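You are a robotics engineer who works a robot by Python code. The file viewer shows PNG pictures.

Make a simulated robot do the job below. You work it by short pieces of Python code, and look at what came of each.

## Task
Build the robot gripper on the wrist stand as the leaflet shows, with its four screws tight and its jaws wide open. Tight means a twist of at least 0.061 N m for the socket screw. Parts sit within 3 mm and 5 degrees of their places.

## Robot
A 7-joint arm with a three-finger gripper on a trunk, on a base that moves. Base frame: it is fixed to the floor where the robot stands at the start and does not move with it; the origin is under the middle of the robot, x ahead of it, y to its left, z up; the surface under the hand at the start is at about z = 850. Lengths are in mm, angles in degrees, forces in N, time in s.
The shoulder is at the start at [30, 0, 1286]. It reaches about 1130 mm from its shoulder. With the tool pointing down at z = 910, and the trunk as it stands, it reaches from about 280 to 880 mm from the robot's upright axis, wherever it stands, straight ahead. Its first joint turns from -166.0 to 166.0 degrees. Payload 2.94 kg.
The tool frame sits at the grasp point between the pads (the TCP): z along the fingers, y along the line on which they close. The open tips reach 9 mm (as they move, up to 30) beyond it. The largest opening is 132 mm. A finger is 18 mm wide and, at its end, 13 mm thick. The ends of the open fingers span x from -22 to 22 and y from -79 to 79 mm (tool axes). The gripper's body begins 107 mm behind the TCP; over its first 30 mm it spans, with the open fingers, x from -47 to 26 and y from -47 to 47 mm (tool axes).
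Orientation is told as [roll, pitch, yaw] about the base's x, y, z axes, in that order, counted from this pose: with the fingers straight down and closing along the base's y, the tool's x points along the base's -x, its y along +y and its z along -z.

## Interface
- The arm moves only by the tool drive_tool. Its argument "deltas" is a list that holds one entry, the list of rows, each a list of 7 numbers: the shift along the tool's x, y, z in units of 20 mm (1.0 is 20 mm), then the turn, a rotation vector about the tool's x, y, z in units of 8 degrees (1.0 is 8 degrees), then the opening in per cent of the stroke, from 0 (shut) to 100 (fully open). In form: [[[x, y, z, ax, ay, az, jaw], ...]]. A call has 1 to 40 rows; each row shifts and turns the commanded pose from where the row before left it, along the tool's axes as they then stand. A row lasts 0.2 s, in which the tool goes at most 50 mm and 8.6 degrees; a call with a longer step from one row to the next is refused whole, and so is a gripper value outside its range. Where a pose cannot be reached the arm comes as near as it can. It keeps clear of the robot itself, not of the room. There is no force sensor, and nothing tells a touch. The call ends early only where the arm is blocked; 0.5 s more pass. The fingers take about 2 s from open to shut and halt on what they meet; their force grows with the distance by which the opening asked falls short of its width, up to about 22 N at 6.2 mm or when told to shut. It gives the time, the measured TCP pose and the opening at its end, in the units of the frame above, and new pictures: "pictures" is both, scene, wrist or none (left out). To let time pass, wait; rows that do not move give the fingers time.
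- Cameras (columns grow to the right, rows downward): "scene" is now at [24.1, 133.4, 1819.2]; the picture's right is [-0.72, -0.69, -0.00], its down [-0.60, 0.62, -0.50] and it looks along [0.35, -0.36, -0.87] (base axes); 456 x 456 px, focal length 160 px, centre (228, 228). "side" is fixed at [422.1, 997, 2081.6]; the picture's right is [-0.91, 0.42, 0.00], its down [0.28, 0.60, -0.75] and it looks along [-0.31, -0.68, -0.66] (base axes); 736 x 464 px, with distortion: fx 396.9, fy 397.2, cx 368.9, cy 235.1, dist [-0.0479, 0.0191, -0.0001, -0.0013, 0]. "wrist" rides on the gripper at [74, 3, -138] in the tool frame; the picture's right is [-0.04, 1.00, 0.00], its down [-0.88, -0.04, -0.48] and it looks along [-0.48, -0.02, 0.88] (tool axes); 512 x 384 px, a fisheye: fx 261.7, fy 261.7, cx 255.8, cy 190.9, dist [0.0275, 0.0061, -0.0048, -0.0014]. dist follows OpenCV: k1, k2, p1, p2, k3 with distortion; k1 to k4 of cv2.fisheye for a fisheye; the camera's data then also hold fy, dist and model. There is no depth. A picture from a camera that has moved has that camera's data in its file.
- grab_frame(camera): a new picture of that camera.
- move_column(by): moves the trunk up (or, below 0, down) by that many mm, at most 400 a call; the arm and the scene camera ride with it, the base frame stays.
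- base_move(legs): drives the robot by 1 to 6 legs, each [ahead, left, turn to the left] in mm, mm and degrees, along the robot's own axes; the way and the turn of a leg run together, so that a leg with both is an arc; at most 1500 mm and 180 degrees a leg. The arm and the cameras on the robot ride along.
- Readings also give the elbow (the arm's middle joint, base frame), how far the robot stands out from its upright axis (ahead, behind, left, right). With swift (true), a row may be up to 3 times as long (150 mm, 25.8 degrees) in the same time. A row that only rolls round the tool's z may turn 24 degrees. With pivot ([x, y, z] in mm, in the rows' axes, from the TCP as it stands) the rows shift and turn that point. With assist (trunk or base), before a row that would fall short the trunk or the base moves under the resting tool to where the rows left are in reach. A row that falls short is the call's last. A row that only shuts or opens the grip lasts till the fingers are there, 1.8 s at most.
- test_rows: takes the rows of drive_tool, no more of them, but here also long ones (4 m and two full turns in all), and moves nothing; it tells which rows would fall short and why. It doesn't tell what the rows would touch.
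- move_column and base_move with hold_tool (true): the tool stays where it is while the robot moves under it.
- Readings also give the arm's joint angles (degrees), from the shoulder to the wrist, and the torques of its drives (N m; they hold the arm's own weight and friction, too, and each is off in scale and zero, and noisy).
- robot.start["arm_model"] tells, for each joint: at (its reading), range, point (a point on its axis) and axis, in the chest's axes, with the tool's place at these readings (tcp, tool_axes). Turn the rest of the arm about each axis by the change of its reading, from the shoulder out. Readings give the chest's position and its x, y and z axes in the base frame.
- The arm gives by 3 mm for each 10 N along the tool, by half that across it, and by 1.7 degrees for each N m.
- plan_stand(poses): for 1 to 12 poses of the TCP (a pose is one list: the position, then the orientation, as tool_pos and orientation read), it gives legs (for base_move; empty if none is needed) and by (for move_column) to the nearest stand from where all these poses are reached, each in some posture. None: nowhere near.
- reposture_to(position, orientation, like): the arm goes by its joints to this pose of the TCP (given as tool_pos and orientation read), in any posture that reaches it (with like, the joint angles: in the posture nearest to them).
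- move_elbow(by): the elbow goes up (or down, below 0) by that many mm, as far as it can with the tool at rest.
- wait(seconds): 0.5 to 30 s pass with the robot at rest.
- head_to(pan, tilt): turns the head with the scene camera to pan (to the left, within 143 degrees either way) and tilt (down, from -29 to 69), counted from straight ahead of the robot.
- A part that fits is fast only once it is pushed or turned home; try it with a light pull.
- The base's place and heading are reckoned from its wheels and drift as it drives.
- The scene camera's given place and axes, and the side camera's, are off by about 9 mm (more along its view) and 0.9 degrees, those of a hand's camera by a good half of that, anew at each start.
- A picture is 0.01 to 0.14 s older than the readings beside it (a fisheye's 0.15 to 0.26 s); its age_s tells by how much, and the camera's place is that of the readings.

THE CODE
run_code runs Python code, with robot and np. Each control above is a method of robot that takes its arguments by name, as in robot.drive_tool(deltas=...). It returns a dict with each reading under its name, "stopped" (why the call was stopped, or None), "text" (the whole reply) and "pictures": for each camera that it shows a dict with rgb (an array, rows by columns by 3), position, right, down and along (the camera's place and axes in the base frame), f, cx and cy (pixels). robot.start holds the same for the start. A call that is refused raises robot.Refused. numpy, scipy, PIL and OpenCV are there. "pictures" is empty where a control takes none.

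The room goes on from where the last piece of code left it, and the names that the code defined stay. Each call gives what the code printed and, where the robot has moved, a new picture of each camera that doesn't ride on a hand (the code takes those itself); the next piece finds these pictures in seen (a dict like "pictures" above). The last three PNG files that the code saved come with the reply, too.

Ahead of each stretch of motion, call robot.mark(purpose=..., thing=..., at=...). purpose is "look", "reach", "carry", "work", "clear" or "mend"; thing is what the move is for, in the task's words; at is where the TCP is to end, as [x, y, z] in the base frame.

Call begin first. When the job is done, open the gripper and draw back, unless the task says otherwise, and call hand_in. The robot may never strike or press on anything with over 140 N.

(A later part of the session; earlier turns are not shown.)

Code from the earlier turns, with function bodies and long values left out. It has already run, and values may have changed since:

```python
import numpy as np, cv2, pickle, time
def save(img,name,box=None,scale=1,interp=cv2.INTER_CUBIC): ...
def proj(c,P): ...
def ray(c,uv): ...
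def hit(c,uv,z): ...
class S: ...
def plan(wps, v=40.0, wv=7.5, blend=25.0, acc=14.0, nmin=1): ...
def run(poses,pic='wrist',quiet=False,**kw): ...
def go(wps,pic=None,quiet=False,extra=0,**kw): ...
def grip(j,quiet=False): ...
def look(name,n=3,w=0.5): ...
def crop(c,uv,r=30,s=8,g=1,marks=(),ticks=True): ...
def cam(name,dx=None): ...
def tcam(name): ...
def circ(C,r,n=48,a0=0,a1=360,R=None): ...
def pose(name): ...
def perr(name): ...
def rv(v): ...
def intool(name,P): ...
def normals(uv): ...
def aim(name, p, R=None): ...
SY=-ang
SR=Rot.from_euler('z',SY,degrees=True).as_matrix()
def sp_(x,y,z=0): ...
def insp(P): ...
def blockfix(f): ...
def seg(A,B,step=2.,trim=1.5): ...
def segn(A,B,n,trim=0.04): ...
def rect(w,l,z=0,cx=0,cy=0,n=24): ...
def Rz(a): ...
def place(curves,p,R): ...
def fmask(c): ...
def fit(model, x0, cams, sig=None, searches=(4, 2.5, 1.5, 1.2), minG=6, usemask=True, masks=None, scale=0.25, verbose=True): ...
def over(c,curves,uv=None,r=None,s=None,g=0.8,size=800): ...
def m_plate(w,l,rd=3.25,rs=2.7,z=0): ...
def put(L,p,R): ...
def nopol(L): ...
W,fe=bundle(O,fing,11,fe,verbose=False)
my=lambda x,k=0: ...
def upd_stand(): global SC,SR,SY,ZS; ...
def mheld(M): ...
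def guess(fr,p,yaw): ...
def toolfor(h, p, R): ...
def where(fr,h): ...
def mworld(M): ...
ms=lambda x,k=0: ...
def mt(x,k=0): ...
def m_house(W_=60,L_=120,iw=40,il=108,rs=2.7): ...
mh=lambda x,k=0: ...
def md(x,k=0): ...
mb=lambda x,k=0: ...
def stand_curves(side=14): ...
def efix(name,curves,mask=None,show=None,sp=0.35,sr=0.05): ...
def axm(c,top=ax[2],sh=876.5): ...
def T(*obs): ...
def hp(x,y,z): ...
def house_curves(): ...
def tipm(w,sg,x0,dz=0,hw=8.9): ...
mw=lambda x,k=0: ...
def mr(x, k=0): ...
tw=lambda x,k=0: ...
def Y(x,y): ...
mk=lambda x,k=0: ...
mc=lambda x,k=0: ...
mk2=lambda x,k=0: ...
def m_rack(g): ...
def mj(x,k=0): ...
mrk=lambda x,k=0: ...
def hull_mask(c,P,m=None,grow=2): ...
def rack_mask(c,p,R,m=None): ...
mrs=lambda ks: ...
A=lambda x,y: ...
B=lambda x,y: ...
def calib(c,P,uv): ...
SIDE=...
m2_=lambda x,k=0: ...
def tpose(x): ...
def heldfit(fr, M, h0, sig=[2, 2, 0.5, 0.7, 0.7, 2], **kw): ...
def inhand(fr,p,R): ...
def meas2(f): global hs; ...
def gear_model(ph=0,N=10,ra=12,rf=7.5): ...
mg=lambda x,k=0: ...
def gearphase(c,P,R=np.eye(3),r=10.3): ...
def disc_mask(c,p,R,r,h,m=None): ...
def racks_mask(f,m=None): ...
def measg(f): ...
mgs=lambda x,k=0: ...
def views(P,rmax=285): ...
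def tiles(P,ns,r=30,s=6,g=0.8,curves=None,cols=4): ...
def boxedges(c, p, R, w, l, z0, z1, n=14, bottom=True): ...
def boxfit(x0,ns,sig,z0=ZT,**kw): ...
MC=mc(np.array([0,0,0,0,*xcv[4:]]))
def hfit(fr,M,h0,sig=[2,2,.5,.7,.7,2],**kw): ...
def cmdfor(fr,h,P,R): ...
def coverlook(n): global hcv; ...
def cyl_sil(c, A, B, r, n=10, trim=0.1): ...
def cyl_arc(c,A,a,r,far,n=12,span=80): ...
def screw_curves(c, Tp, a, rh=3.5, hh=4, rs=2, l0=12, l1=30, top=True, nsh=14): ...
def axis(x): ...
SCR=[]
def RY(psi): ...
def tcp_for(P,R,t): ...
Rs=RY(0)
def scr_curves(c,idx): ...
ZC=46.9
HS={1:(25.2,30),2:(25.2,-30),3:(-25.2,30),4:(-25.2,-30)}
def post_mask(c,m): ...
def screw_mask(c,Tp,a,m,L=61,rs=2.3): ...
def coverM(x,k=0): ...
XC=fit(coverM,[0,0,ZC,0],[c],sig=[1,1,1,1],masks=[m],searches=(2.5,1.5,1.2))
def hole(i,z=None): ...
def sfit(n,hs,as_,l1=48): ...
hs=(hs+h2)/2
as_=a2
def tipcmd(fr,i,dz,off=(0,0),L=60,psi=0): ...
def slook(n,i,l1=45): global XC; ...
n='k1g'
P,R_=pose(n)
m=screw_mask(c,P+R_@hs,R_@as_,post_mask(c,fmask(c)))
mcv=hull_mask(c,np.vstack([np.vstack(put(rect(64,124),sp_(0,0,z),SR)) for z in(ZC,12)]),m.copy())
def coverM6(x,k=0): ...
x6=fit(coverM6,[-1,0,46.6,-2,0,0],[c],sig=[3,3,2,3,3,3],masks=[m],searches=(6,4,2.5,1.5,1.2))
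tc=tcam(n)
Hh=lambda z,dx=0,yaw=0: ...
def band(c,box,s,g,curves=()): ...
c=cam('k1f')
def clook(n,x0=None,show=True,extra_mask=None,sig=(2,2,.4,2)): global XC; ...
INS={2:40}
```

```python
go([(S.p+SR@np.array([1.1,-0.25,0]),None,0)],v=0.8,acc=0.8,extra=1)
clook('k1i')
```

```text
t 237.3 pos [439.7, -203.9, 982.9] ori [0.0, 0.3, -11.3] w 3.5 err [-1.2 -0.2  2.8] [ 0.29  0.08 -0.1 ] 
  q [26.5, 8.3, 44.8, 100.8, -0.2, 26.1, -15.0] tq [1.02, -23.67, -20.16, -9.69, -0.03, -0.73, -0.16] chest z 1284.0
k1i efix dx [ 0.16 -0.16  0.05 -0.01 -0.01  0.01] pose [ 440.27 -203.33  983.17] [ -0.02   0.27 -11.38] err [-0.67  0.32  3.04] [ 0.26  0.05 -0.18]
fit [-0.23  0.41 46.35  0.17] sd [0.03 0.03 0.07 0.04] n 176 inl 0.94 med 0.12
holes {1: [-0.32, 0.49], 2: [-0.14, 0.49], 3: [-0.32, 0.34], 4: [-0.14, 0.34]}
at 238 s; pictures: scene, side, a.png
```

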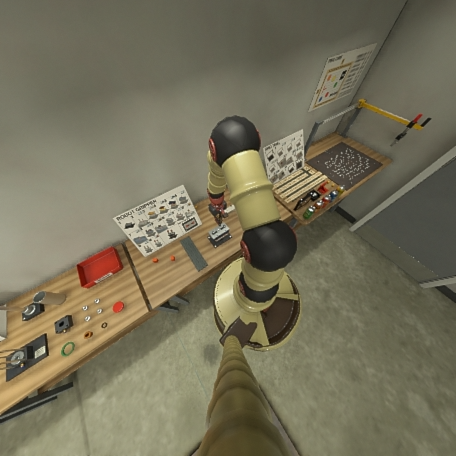

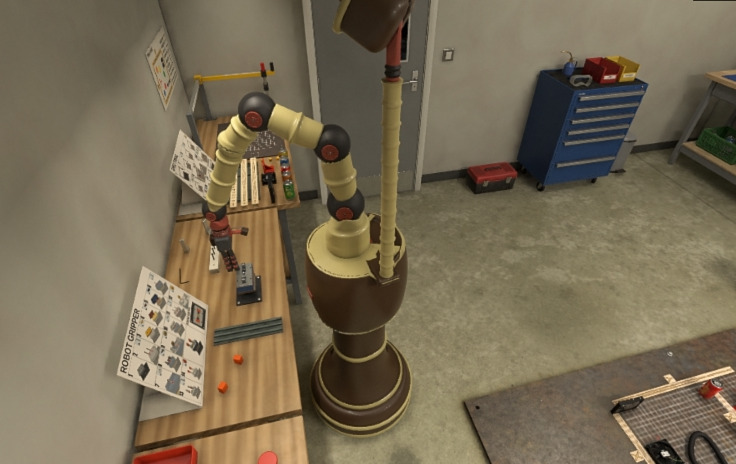

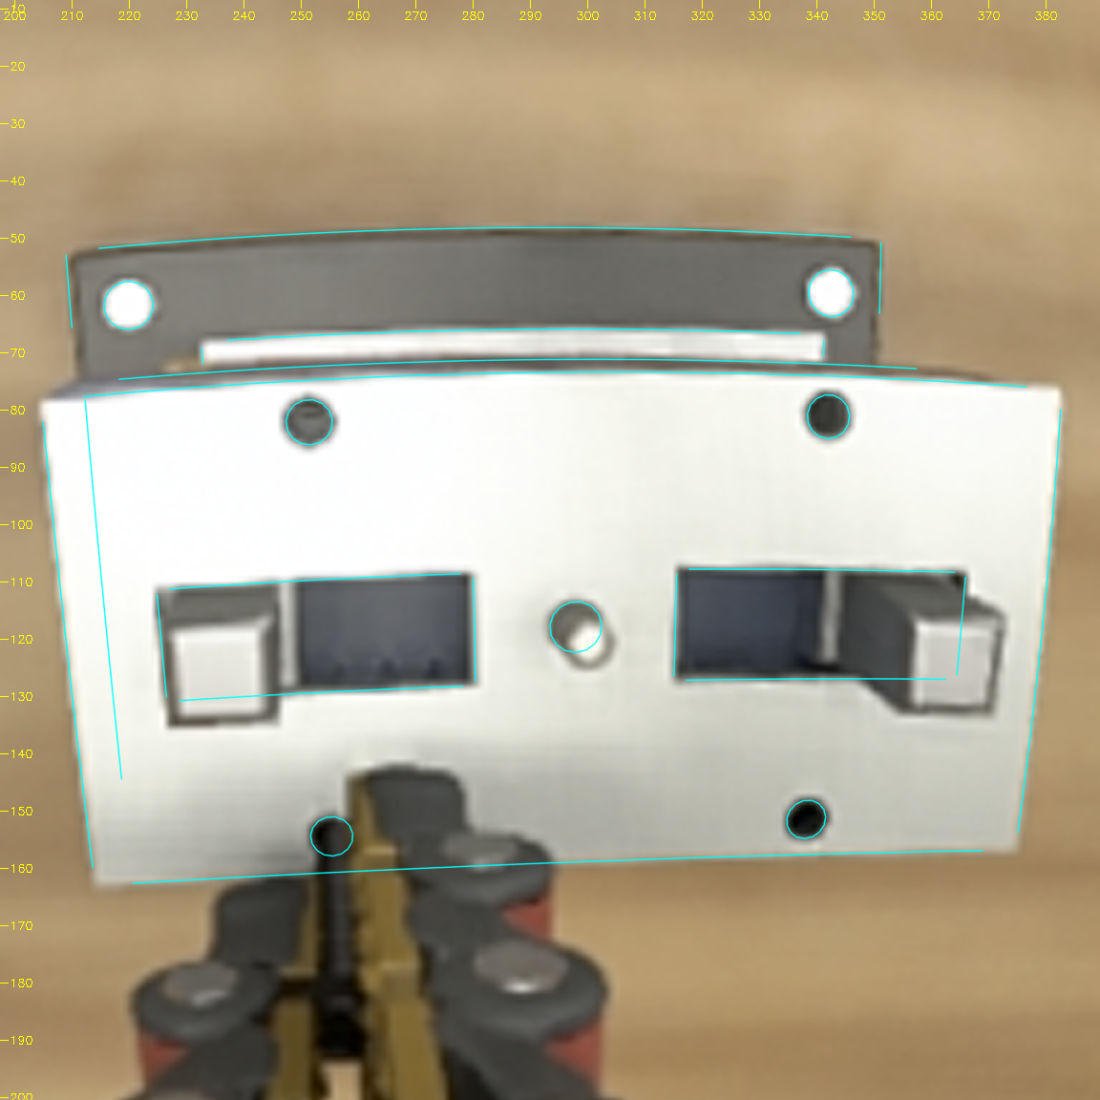

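```python
robot.mark(purpose='carry',thing='socket screw',at=[440,-204,983])
grip(9)
clook('k1j'); c=cam('k1j')
save(crop(c,(256,165),35,13,0.6,[proj(c,circ(hole(2,46.4+h),3.6)) for h in(7.5,14.8,18.8)]),'b.png')
```

```text
t 238.6 pos [441.2, -203.6, 983.1] ori [0.0, 0.3, -11.3] w 12.2 err [0.3 0.1 3. ] [ 0.29  0.08 -0.1 ] 
  q [26.5, 8.4, 44.8, 100.7, -0.2, 26.2, -15.1] tq [-0.08, -23.54, -18.96, -8.08, 0.0, -0.19, -0.06] chest z 1284.0
k1j efix dx [-0.2  -0.43  0.14 -0.02  0.01  0.01] pose [ 440.59 -204.    983.26] [  0.03   0.28 -11.33] err [-0.35 -0.35  3.12] [ 0.31  0.06 -0.14]
fit [-0.22  0.44 46.39  0.27] sd [0.03 0.03 0.08 0.04] n 173 inl 0.97 med 0.14
holes {1: [-0.36, 0.56], 2: [-0.08, 0.56], 3: [-0.36, 0.32], 4: [-0.08, 0.32]}
at 239 s; pictures: scene, side, a.png, b.png
```

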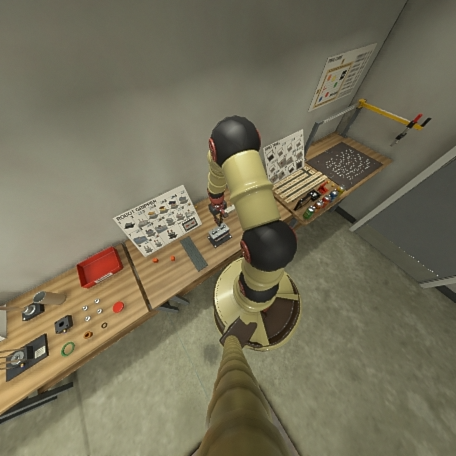

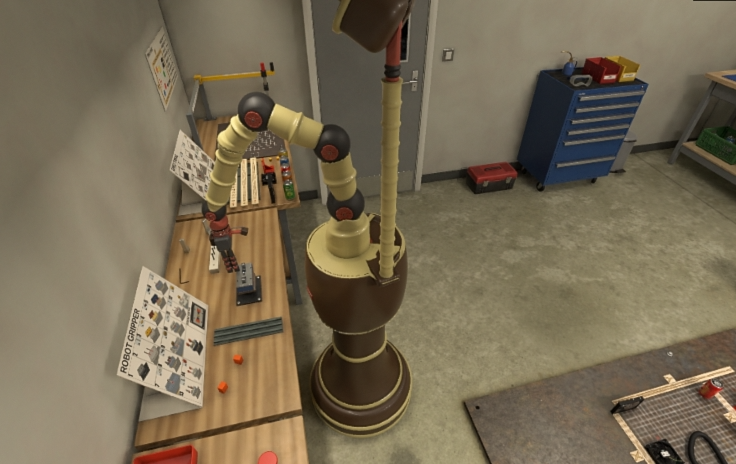

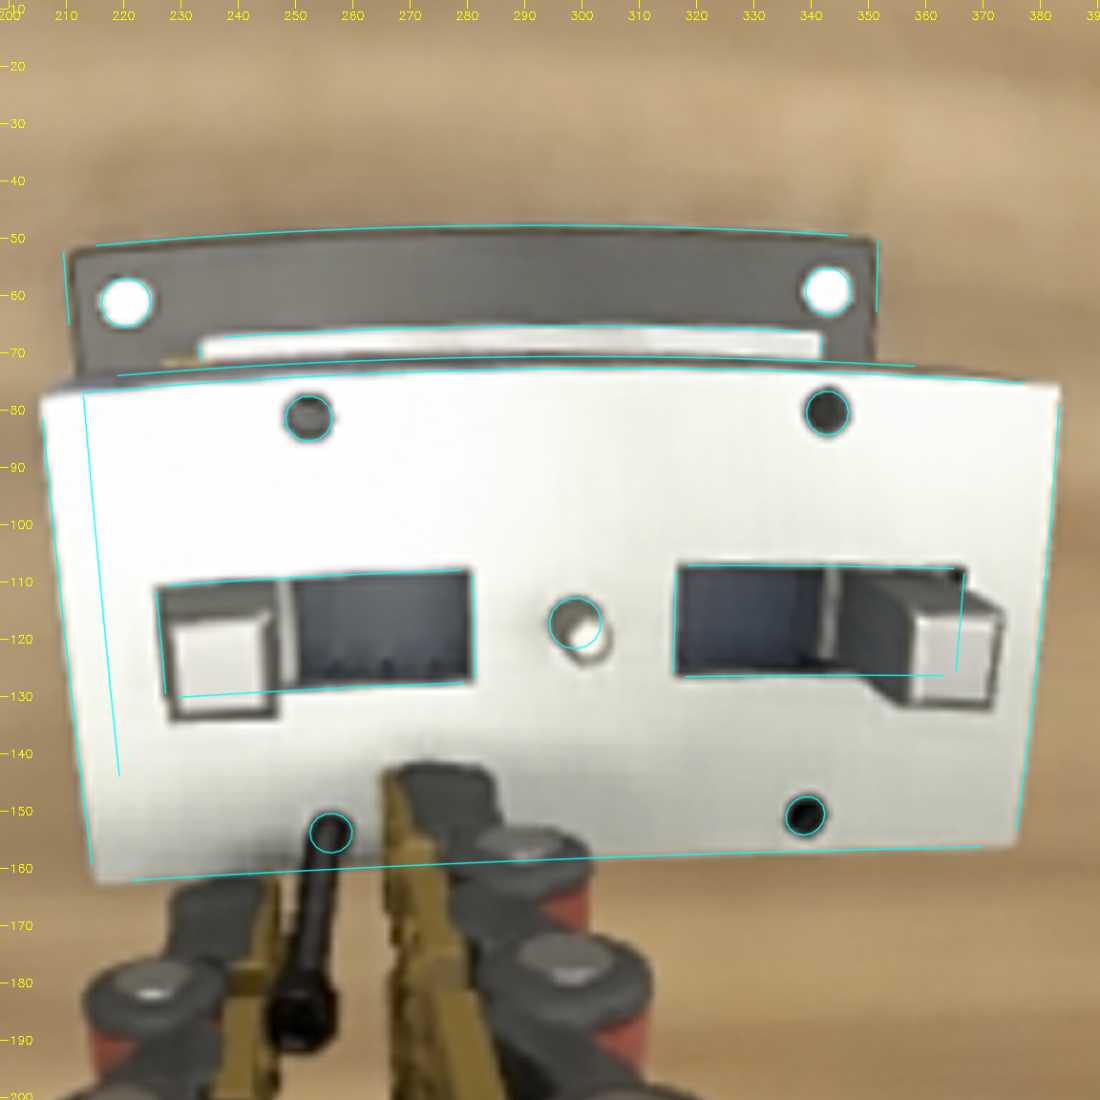

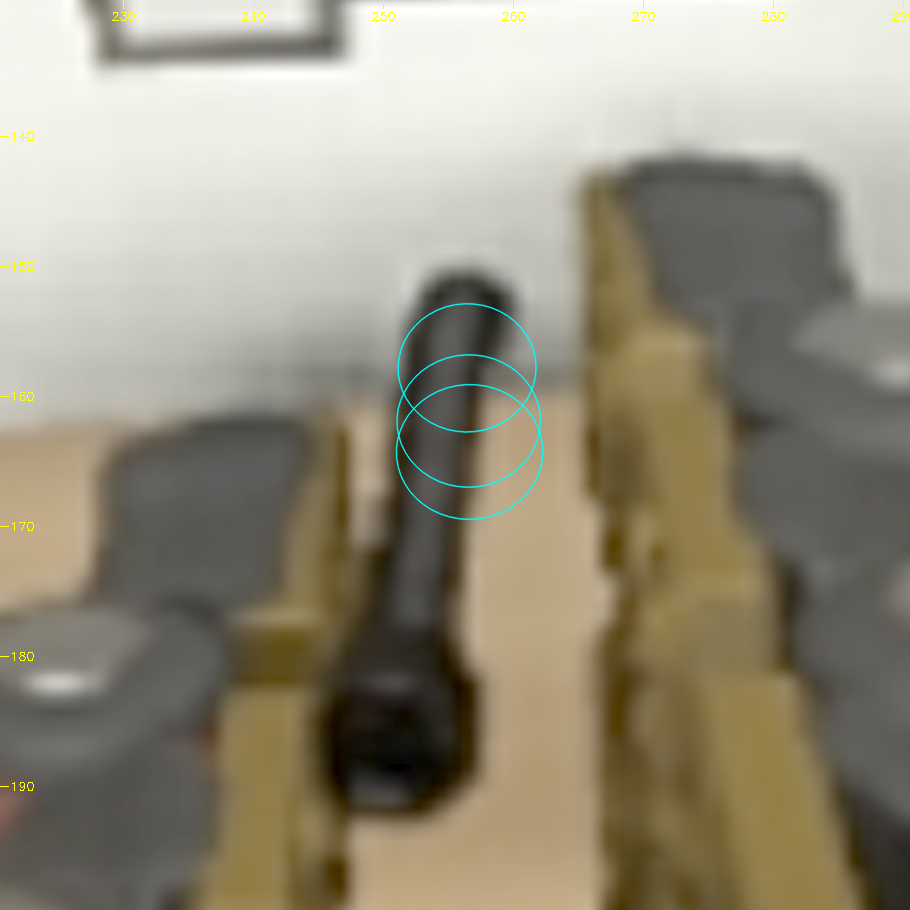

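```python
tc=tcam('k1j'); Hc=intool('k1j',hole(2)); print('hole in tool',Hc)
ims=[]
for z in(-4,-9,-14):
    d=ray(tc,np.array([250.7,186.0])); Tp=tc['position']+d*(z-tc['position'][2])/d[2]; a=Hc-Tp; a/=np.linalg.norm(a); print(z,Tp,a,np.linalg.norm(Hc-Tp))
    M=lambda x,k:screw_curves(tc,Tp+[x[0],x[1],0],a,x[2],4.1,2.28,14,36,nsh=20)
    x=fit(M,[0,0,3.84],[tc],sig=[1,1,1],usemask=False,searches=(2,1.2),minG=4)
    ims.append(crop(tc,(253,175),25,11,0.5,[proj(tc,q) for q in M([x[0],x[1],3.84],0)]))
save(np.hstack(ims),'a.png')
save(np.hstack([crop(cam(n),(256,178),22,12,0.45) for n in('k1g','k1i','k1j')]),'b.png')
```

```text
hole in tool [10.87  0.04 35.33]
-4 [ 6.35 -3.83 -4.  ] [0.11 0.1  0.99] 39.77957430207271
fit [-0.78 -0.42  4.09] sd [0.08 0.03 0.06] n 72 inl 0.79 med 0.25
-9 [ 9.   -3.64 -9.  ] [0.04 0.08 1.  ] 44.52384801618424
fit [-0.62 -0.35  3.9 ] sd [0.08 0.03 0.05] n 72 inl 0.79 med 0.25
-14 [ 11.64  -3.44 -14.  ] [-0.02  0.07  1.  ] 49.46102471989297
fit [-0.52 -0.28  3.71] sd [0.08 0.03 0.05] n 72 inl 0.81 med 0.26
at 239 s; pictures: a.png, b.png
```

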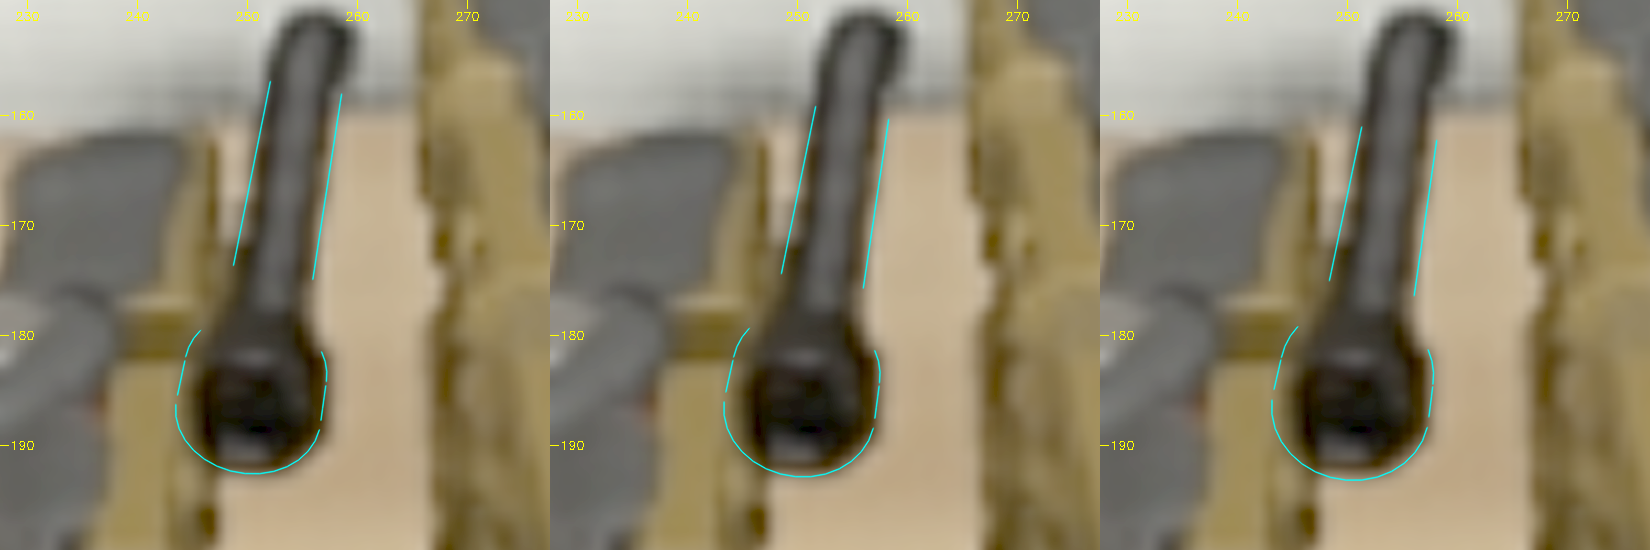

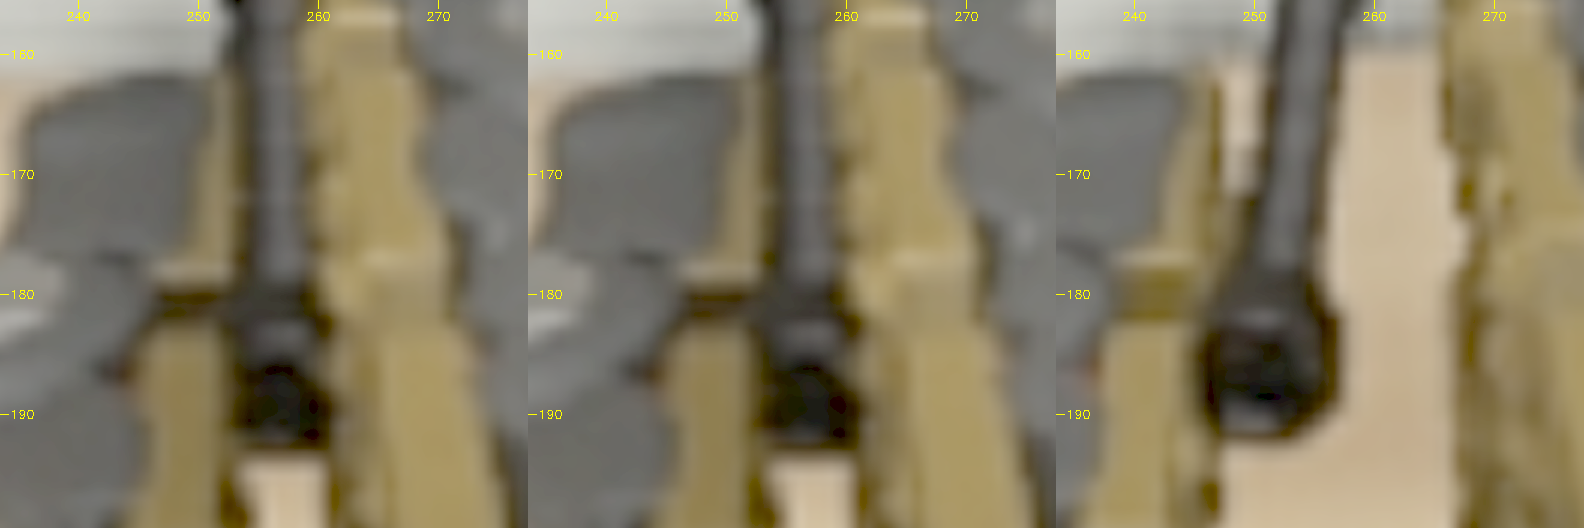

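```python
grip(16)
clook('k1k',show=False); c=cam('k1k')
save(crop(c,(256,165),35,13,0.6,[proj(c,circ(hole(2,46.4+h),3.6)) for h in(7.5,14.8,18.8)]),'b.png')
```

```text
t 240.0 pos [441.4, -203.4, 983.6] ori [-0.2, 0.0, -11.4] w 20.8 err [0.5 0.3 3.5] [ 0.03 -0.18 -0.2 ] 
  q [26.4, 8.1, 44.9, 100.9, -0.5, 25.7, -14.6] tq [-0.45, -22.79, -18.98, -8.48, -0.07, -0.11, -0.05] chest z 1284.0
k1k efix dx [-0.22 -0.37  0.17 -0.02  0.01  0.02] pose [ 441.06 -203.97  983.42] [ -0.25   0.02 -11.39] err [ 0.12 -0.32  3.29] [-0.01 -0.15 -0.19]
fit [-0.14  0.36 46.22  0.2 ] sd [0.03 0.03 0.08 0.04] n 172 inl 0.97 med 0.13
holes {1: [-0.25, 0.44], 2: [-0.04, 0.44], 3: [-0.25, 0.27], 4: [-0.04, 0.27]}
at 241 s; pictures: scene, side, b.png
```

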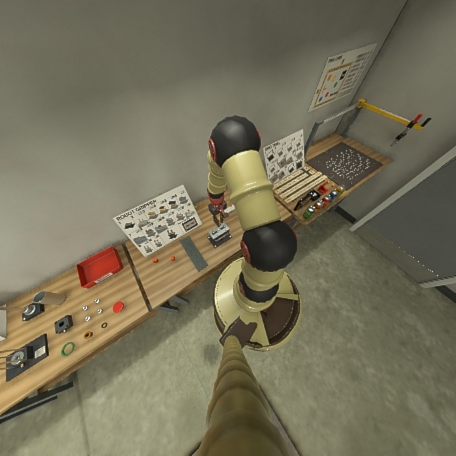

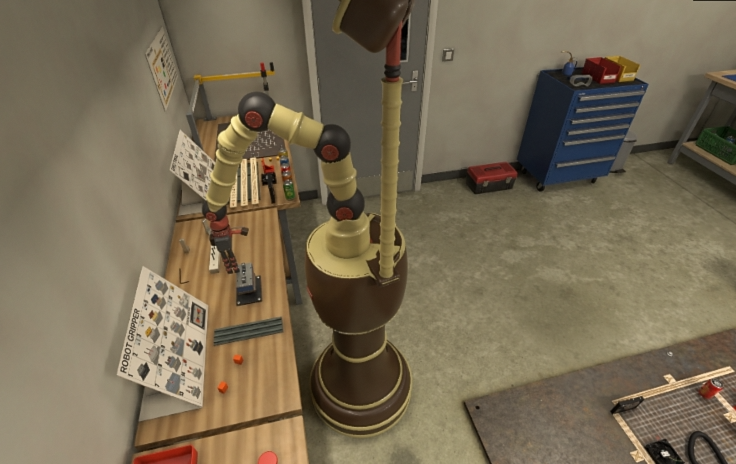

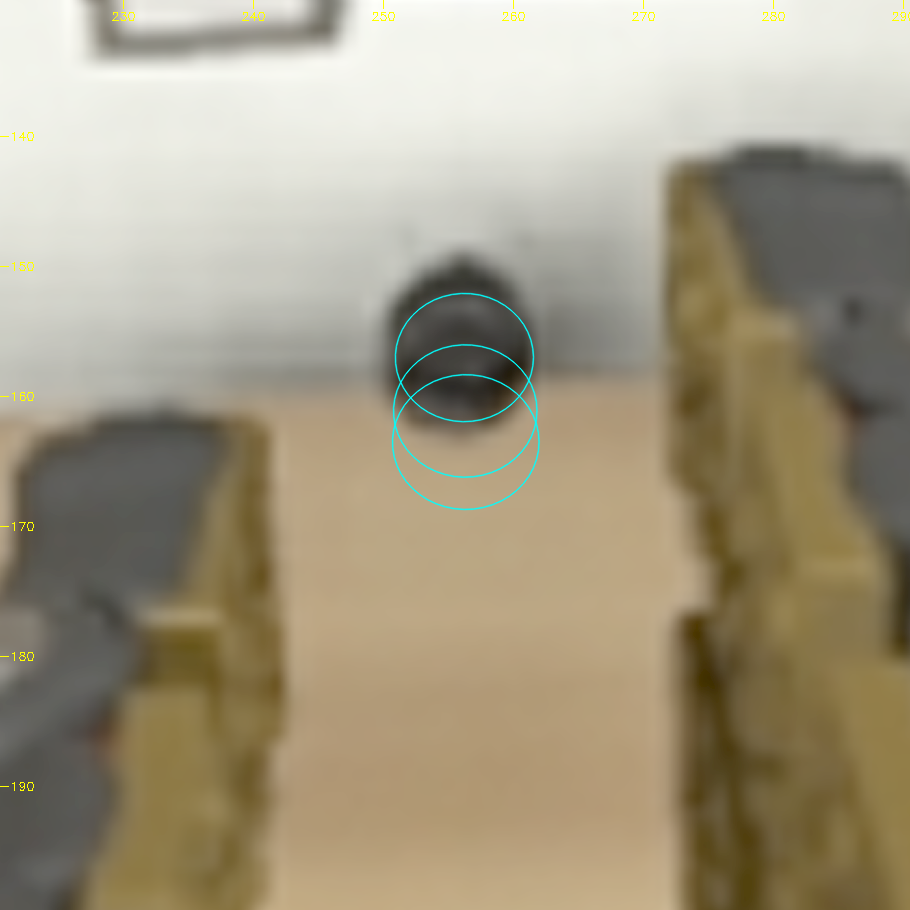

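```python
INS={2:9}; LS=54.3
def to_block(i,n,fr):
    pt=tcp_for(SCR[i][:3]+[0,0,10],Rs,[6.5,0,22.1]); p,R=aim(fr,pt,Rs)
    robot.mark(purpose='reach',thing='socket screw',at=[float(round(a)) for a in pt-[0,0,10]])
    up=np.array([S.p[0]+3,S.p[1]-4,max(S.p[2]+6,1012)])
    go([(up,None,14),(p+[-8,18,55],R,14),(p,R,14)],v=40,acc=13,blend=30,extra=1,quiet=True)
    look(n); c=cam(n); efix(n,scr_curves(c,range(i+1))+blockE,fmask(c),show='a.png'); print(intool(n,SCR[i][:3]))
# edges of the block's top, from the last good view, as extra landmarks
c=cam('k1a'); k=hit(c,np.array([[284.6,120.6],[31.5,150.2],[41,180.2]]),875.0); print(k,W['k1'],W['k2'],W['k3'])
def blockM(x,kk=0): 
    r=rect(x[3],x[4],0,n=40); return put(r,np.array([x[0],x[1],x[5]]),Rz(x[2]))
ctr=(k[0]+k[2])/2
xb_=fit(blockM,[ctr[0],ctr[1],SY,np.linalg.norm(k[2]-k[1]),np.linalg.norm(k[1]-k[0]),875],[cam(n) for n in('k1a','k1b','xa','p2b')],sig=[3,3,2,3,3,1],searches=(3,1.5,1.2))
blockE=blockM(xb_)
to_block(2,'k2a','k1b')
```

```text
[[ 504.71 -324.19  875.  ]
 [ 453.75 -577.68  875.  ]
 [ 487.96 -586.47  875.  ]] [ 452.54 -579.4   874.91] [ 504.08 -324.52  875.46] [ 538.31 -331.14  876.14]
fit [ 495.73 -455.27  -11.46   36.04  259.85  875.53] sd [0.02 0.02 0.01 0.04 0.06 0.05] n 536 inl 0.98 med 0.10
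k2a efix dx [-0.57 -0.36  0.42  0.01  0.02 -0.03] pose [ 515.13 -387.16  942.71] [  0.03   0.12 -11.37] err [-0.66  1.14  3.71] [ 0.3   0.08 -0.24]
[ 5.41 -0.83 32.58]
at 244 s; pictures: scene, side, a.png
```

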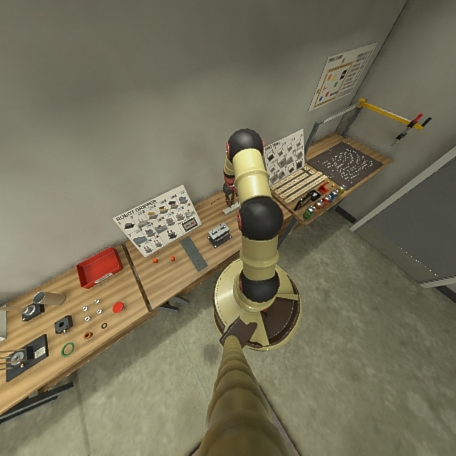

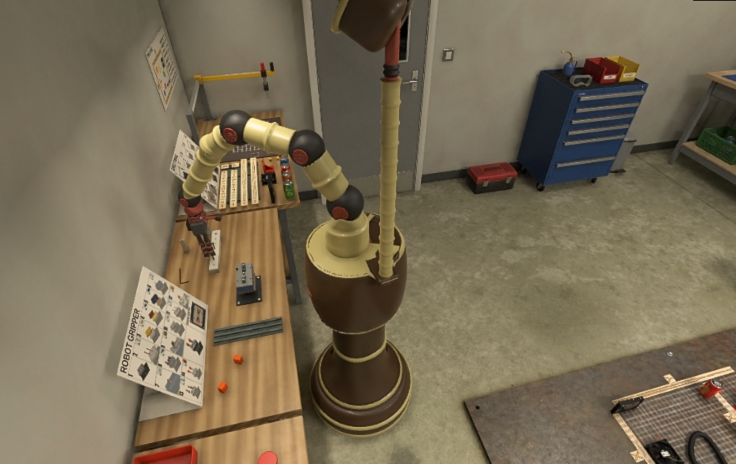

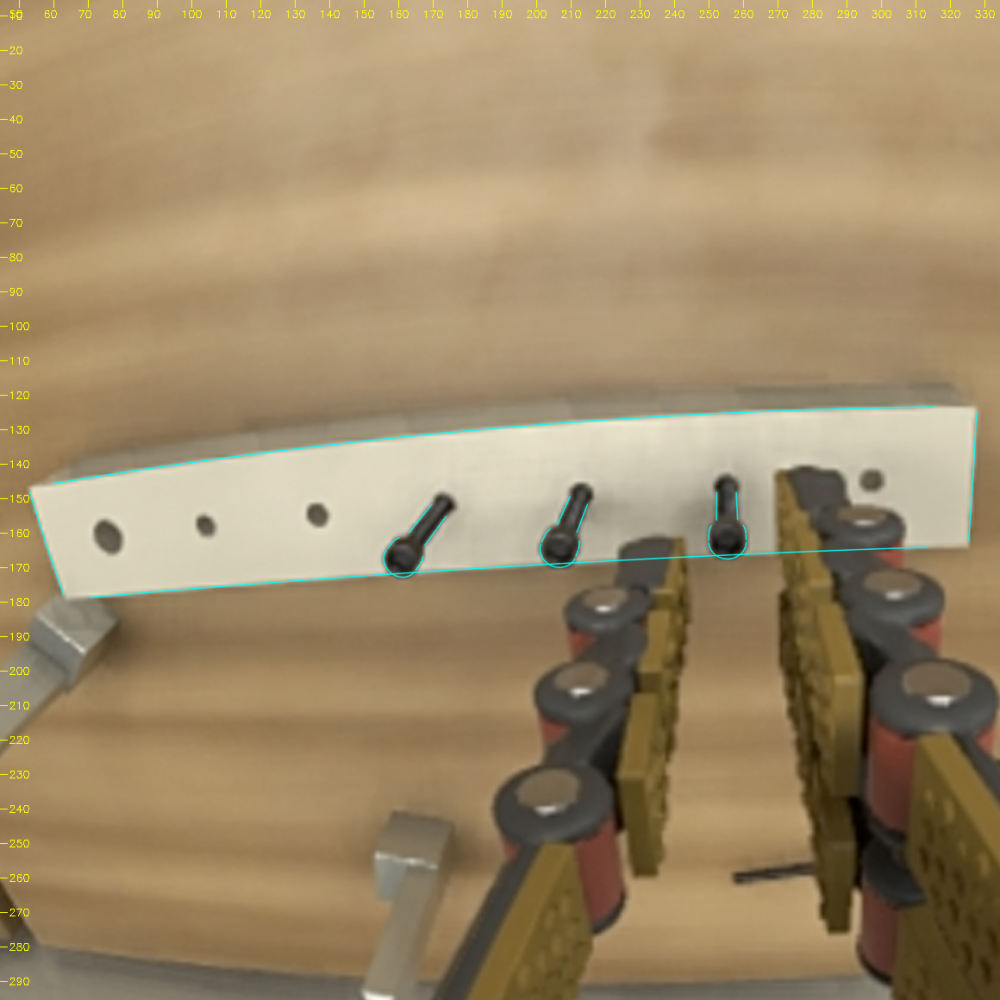

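```python
def aimm(frs,p,R,wl=0.35):
    E=np.array([np.r_[perr(f)] for f in frs]); e=wl*E[-1]+(1-wl)*E.mean(0)
    return np.asarray(p,float)-e[:3],rv(-e[3:])@R
BF=['k1a','k1b','k2a']; SF=['cc','cd','ce','k1c','k1d','k1e','k1j','k1k']
def pick_screw(i,n):
    global hs,as_
    p,R=aimm(BF,tcp_for(SCR[i][:3],Rs,[6.5,0,21.7]),Rs)
    go([(p+[0,0,6],R,14),(p,R,14)],v=6,acc=5,blend=2,quiet=True)
    grip(0); look(n); c=cam(n); efix(n,scr_curves(c,range(i))+blockE,fmask(c)); BF.append(n)
    hs=intool(n,SCR[i][:3]); as_=pose(n)[1].T@np.array([0,0,-1.]); print('hs',hs)
    c=cam(n); save(crop(c,proj(c,SCR[i][:3]),35,10,0.6,[proj(c,q) for q in scr_curves(c,[i])]),'b.png')
    return 4.5<hs[0]<8.3 and 6.5<S.w<9.5
def carry_screw(j,n,via=None):
    global hs,as_
    hs[1]=-0.3
    pt=tcp_for(hole(j)+[0,0,3],Rs,hs+LS*as_); p,R=aimm(SF,pt,Rs,0)
    robot.mark(purpose='carry',thing='socket screw',at=[float(round(a)) for a in pt-[0,0,12]])
    ps=plan([(S.p+[0,0,30],None,0)],v=12,acc=6)[:-1]
    p0=S.p.copy(); S.p=ps[-1][0]
    top_=p[2]+32
    ps+=plan([(np.r_[p0[:2],top_-25],None,0),(np.r_[p0[:2]*.6+p[:2]*.4,top_+4],R,0),(np.r_[p[:2],top_],R,0),(p,R,0)],v=34,acc=11,blend=22); S.p=p0
    run(ps+[ps[-1]],pic=None,quiet=True)
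    slook2(n,j,True); SF.append(n)
def slook2(n,j,refit=False,l1=45):
    global hs,as_
    clook(n,show=False,extra_mask=lambda c,m:screw_mask(c,c['P']+c['R']@hs,c['R']@as_,m,LS),sig=(1,1,.15,1))
    if refit: h2,a2=sfit(n,hs,as_,46); print('hs',hs,h2,a2); hs=np.r_[(hs[0]+h2[0])/2,h2[1],hs[2]]; as_=a2
    c=cam(n); P,R_=pose(n); print('tip - hole',(P+R_@(hs+LS*as_)-hole(j))@SR,'tq',S.last['joint torques'],'w',S.w)
    q=proj(c,hole(j))/2+proj(c,P+R_@hs)/2
    save(np.hstack([crop(c,q,25,14,0.7,[proj(c,a) for a in screw_curves(c,P+R_@hs,R_@as_,3.84,4.1,2.28,12,l1)+[circ(hole(j),2.7)]]),crop(c,q,25,14,0.7)]),'a.png')
if pick_screw(2,'k2b'): carry_screw(3,'k2c')
```

```text
t 245.8 pos [515.7, -388.7, 932.0] ori [-0.1, 0.0, -11.3] w 8.1 err [-0.7  0.1  3.6] [ 0.19  0.04 -0.1 ] 
  q [38.7, 32.0, 37.0, 75.4, -0.1, 35.1, -27.3] tq [0.31, -33.23, -22.3, -10.87, -0.05, 0.01, -0.07] chest z 1282.9
k2b efix dx [ 0.3   0.24 -0.22  0.01 -0.   -0.  ] pose [ 516.05 -388.24  931.64] [ -0.06  -0.01 -11.35] err [-0.35  0.56  3.27] [ 0.23  0.02 -0.15]
hs [ 6.6   0.1  21.49]
k2c efix dx [ 0.05 -0.1   0.13 -0.01 -0.01 -0.  ] pose [ 398.62 -133.45 1025.46] [ -0.14  -0.05 -11.32] err [0.15 0.89 1.98] [ 0.02 -0.17 -0.06]
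fit [ 0.05  0.46 46.45  0.25] sd [0.06 0.05 0.12 0.07] n 112 inl 0.98 med 0.11
holes {1: [-0.08, 0.56], 2: [0.18, 0.57], 3: [-0.08, 0.35], 4: [0.18, 0.35]}
fit [-0.18  0.34  0.52] sd [0.09 0.07 0.14] n 56 inl 0.93 med 0.10
hs [ 6.6  -0.3  21.49] [ 6.42  0.04 21.49] [0.   0.01 1.  ]
tip - hole [-0.13  1.41  1.62] tq [-0.1, -18.19, -17.52, -8.43, 0.04, 0.04, -0.02] w 8.1
at 252 s; pictures: scene, side, b.png, a.png
```

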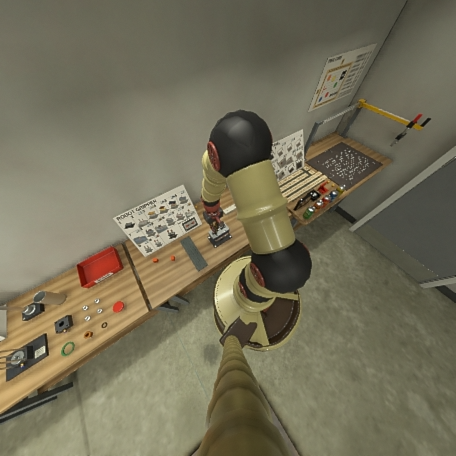

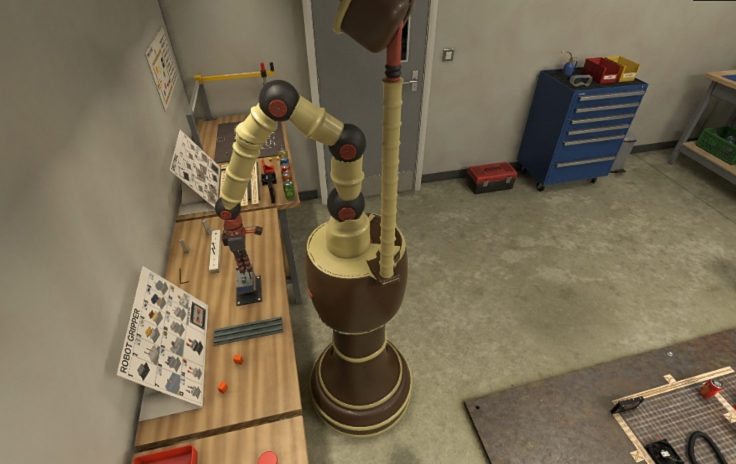

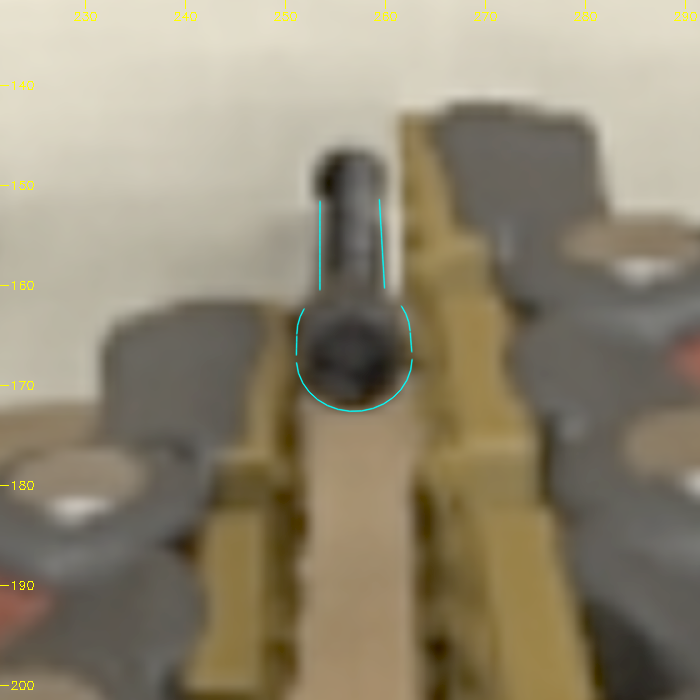

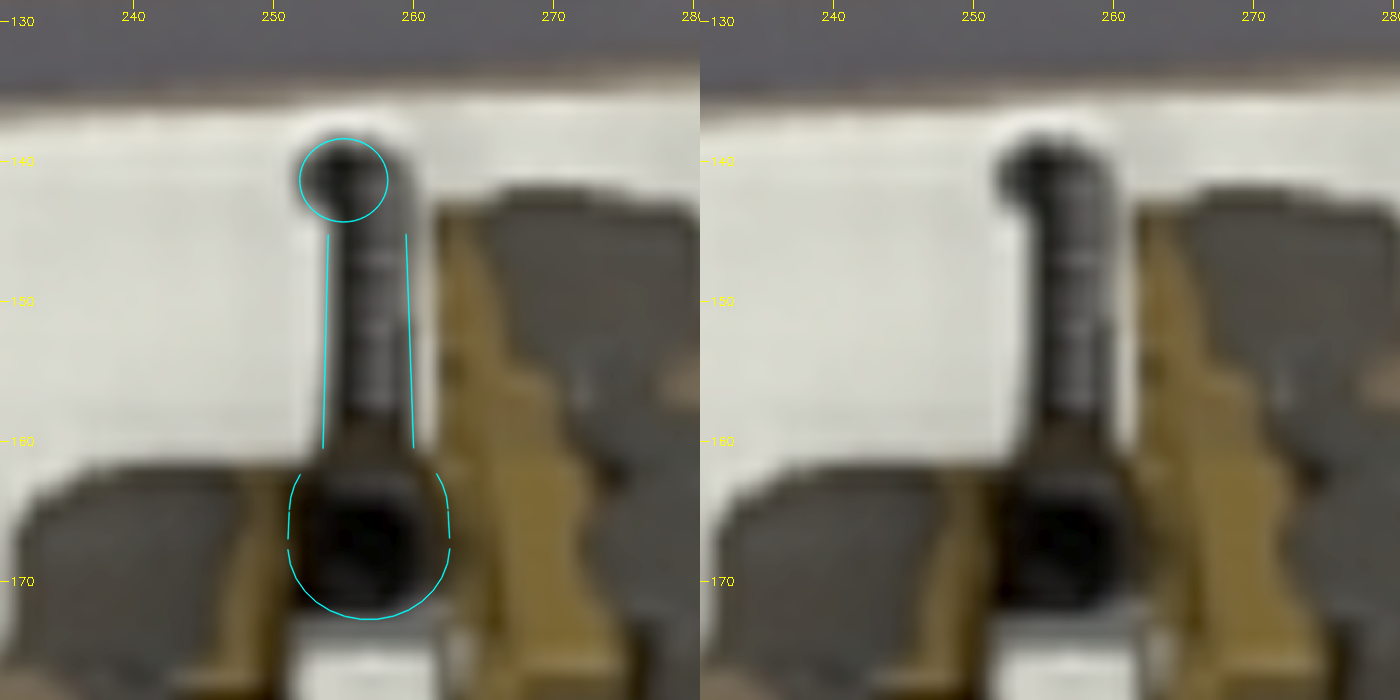

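```python
def feed(j,dz,n,wl=0.55,off=(0,0),v=1.6,lat=True):
    p,R=aimm(SF,tcp_for(hole(j)+SR@np.array([off[0],off[1],dz]),Rs,hs+LS*as_),Rs,wl)
    w=[(np.r_[p[:2],S.p[2]],R,0)] if lat else []
    go(w+[(p,R,0)],v=v,acc=v,blend=0.3,extra=1)
    slook2(n,j)
feed(3,-3,'k2d')
```

```text
t 252.7 pos [398.6, -134.9, 1020.9] ori [-0.2, -0.1, -11.3] w 8.1 err [0.2 0.7 2.5] [-0.13 -0.22  0.03] 
  q [20.3, -2.9, 45.4, 111.6, -0.3, 25.6, -8.7] tq [0.29, -18.27, -17.59, -7.79, -0.12, 0.06, 0.05] chest z 1283.0
k2d efix dx [ 0.64 -0.75 -0.12 -0.04 -0.04  0.  ] pose [ 398.17 -134.97 1021.64] [ -0.17  -0.07 -11.35] err [-0.19  0.64  3.25] [-0.1  -0.19 -0.02]
fit [-0.01  0.34 46.73  0.3 ] sd [0.06 0.05 0.12 0.07] n 110 inl 0.96 med 0.13
holes {1: [-0.17, 0.48], 2: [0.15, 0.48], 3: [-0.17, 0.21], 4: [0.15, 0.21]}
tip - hole [-0.16 -0.07 -2.48] tq [0.65, -18.02, -17.15, -8.64, 0.02, 0.06, -0.04] w 8.1
at 253 s; pictures: scene, side, a.png
```

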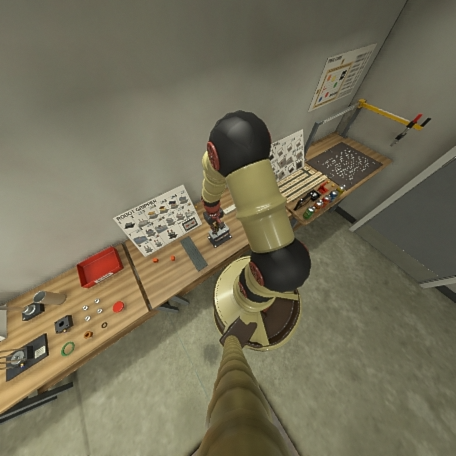

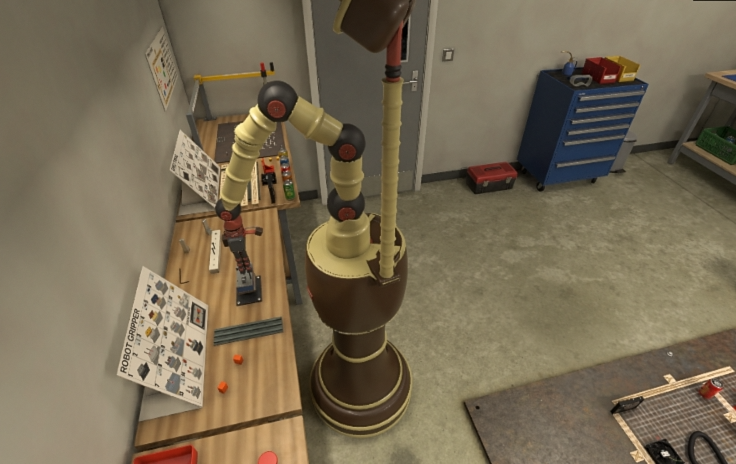

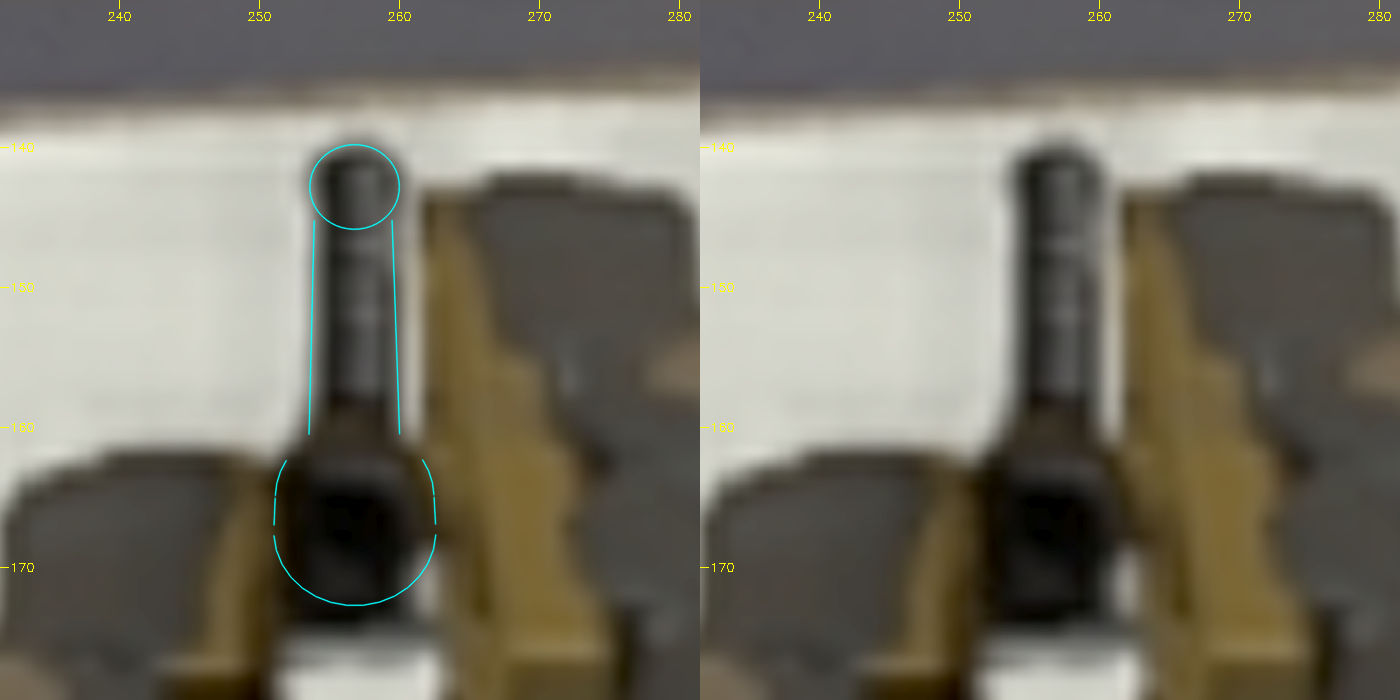

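```python
SF.append('k2d')
go([(S.p+[0,0,-6.2],None,0)],v=2,acc=2,extra=1)
slook2('k2e',3)
c=cam('k2e'); save(over(c,coverM(XC)+stand_curves()+Hh(11.3)[3:]+Hh(41.35)[3:],size=1100),'b.png')
```

```text
t 254.2 pos [398.6, -135.4, 1016.2] ori [-0.2, 0.0, -11.3] w 8.1 err [0.2 0.2 4. ] [-0.11 -0.12  0.03] 
  q [20.3, -2.4, 45.8, 111.3, -0.3, 25.0, -8.7] tq [-0.04, -19.01, -17.57, -8.23, 0.0, 0.06, 0.0] chest z 1283.0
k2e efix dx [-0.16  0.27 -0.14  0.02 -0.01 -0.01] pose [ 398.86 -135.27 1015.79] [ -0.14  -0.04 -11.34] err [0.49 0.35 3.6 ] [-0.07 -0.18 -0.01]
fit [ 0.08  0.31 46.47  0.32] sd [0.06 0.05 0.12 0.06] n 106 inl 0.99 med 0.11
holes {1: [-0.08, 0.45], 2: [0.25, 0.45], 3: [-0.08, 0.17], 4: [0.25, 0.18]}
tip - hole [ 0.45 -0.15 -8.07] tq [-0.05, -17.99, -17.62, -8.26, -0.07, 0.11, 0.04] w 8.1
at 255 s; pictures: scene, side, a.png, b.png
```

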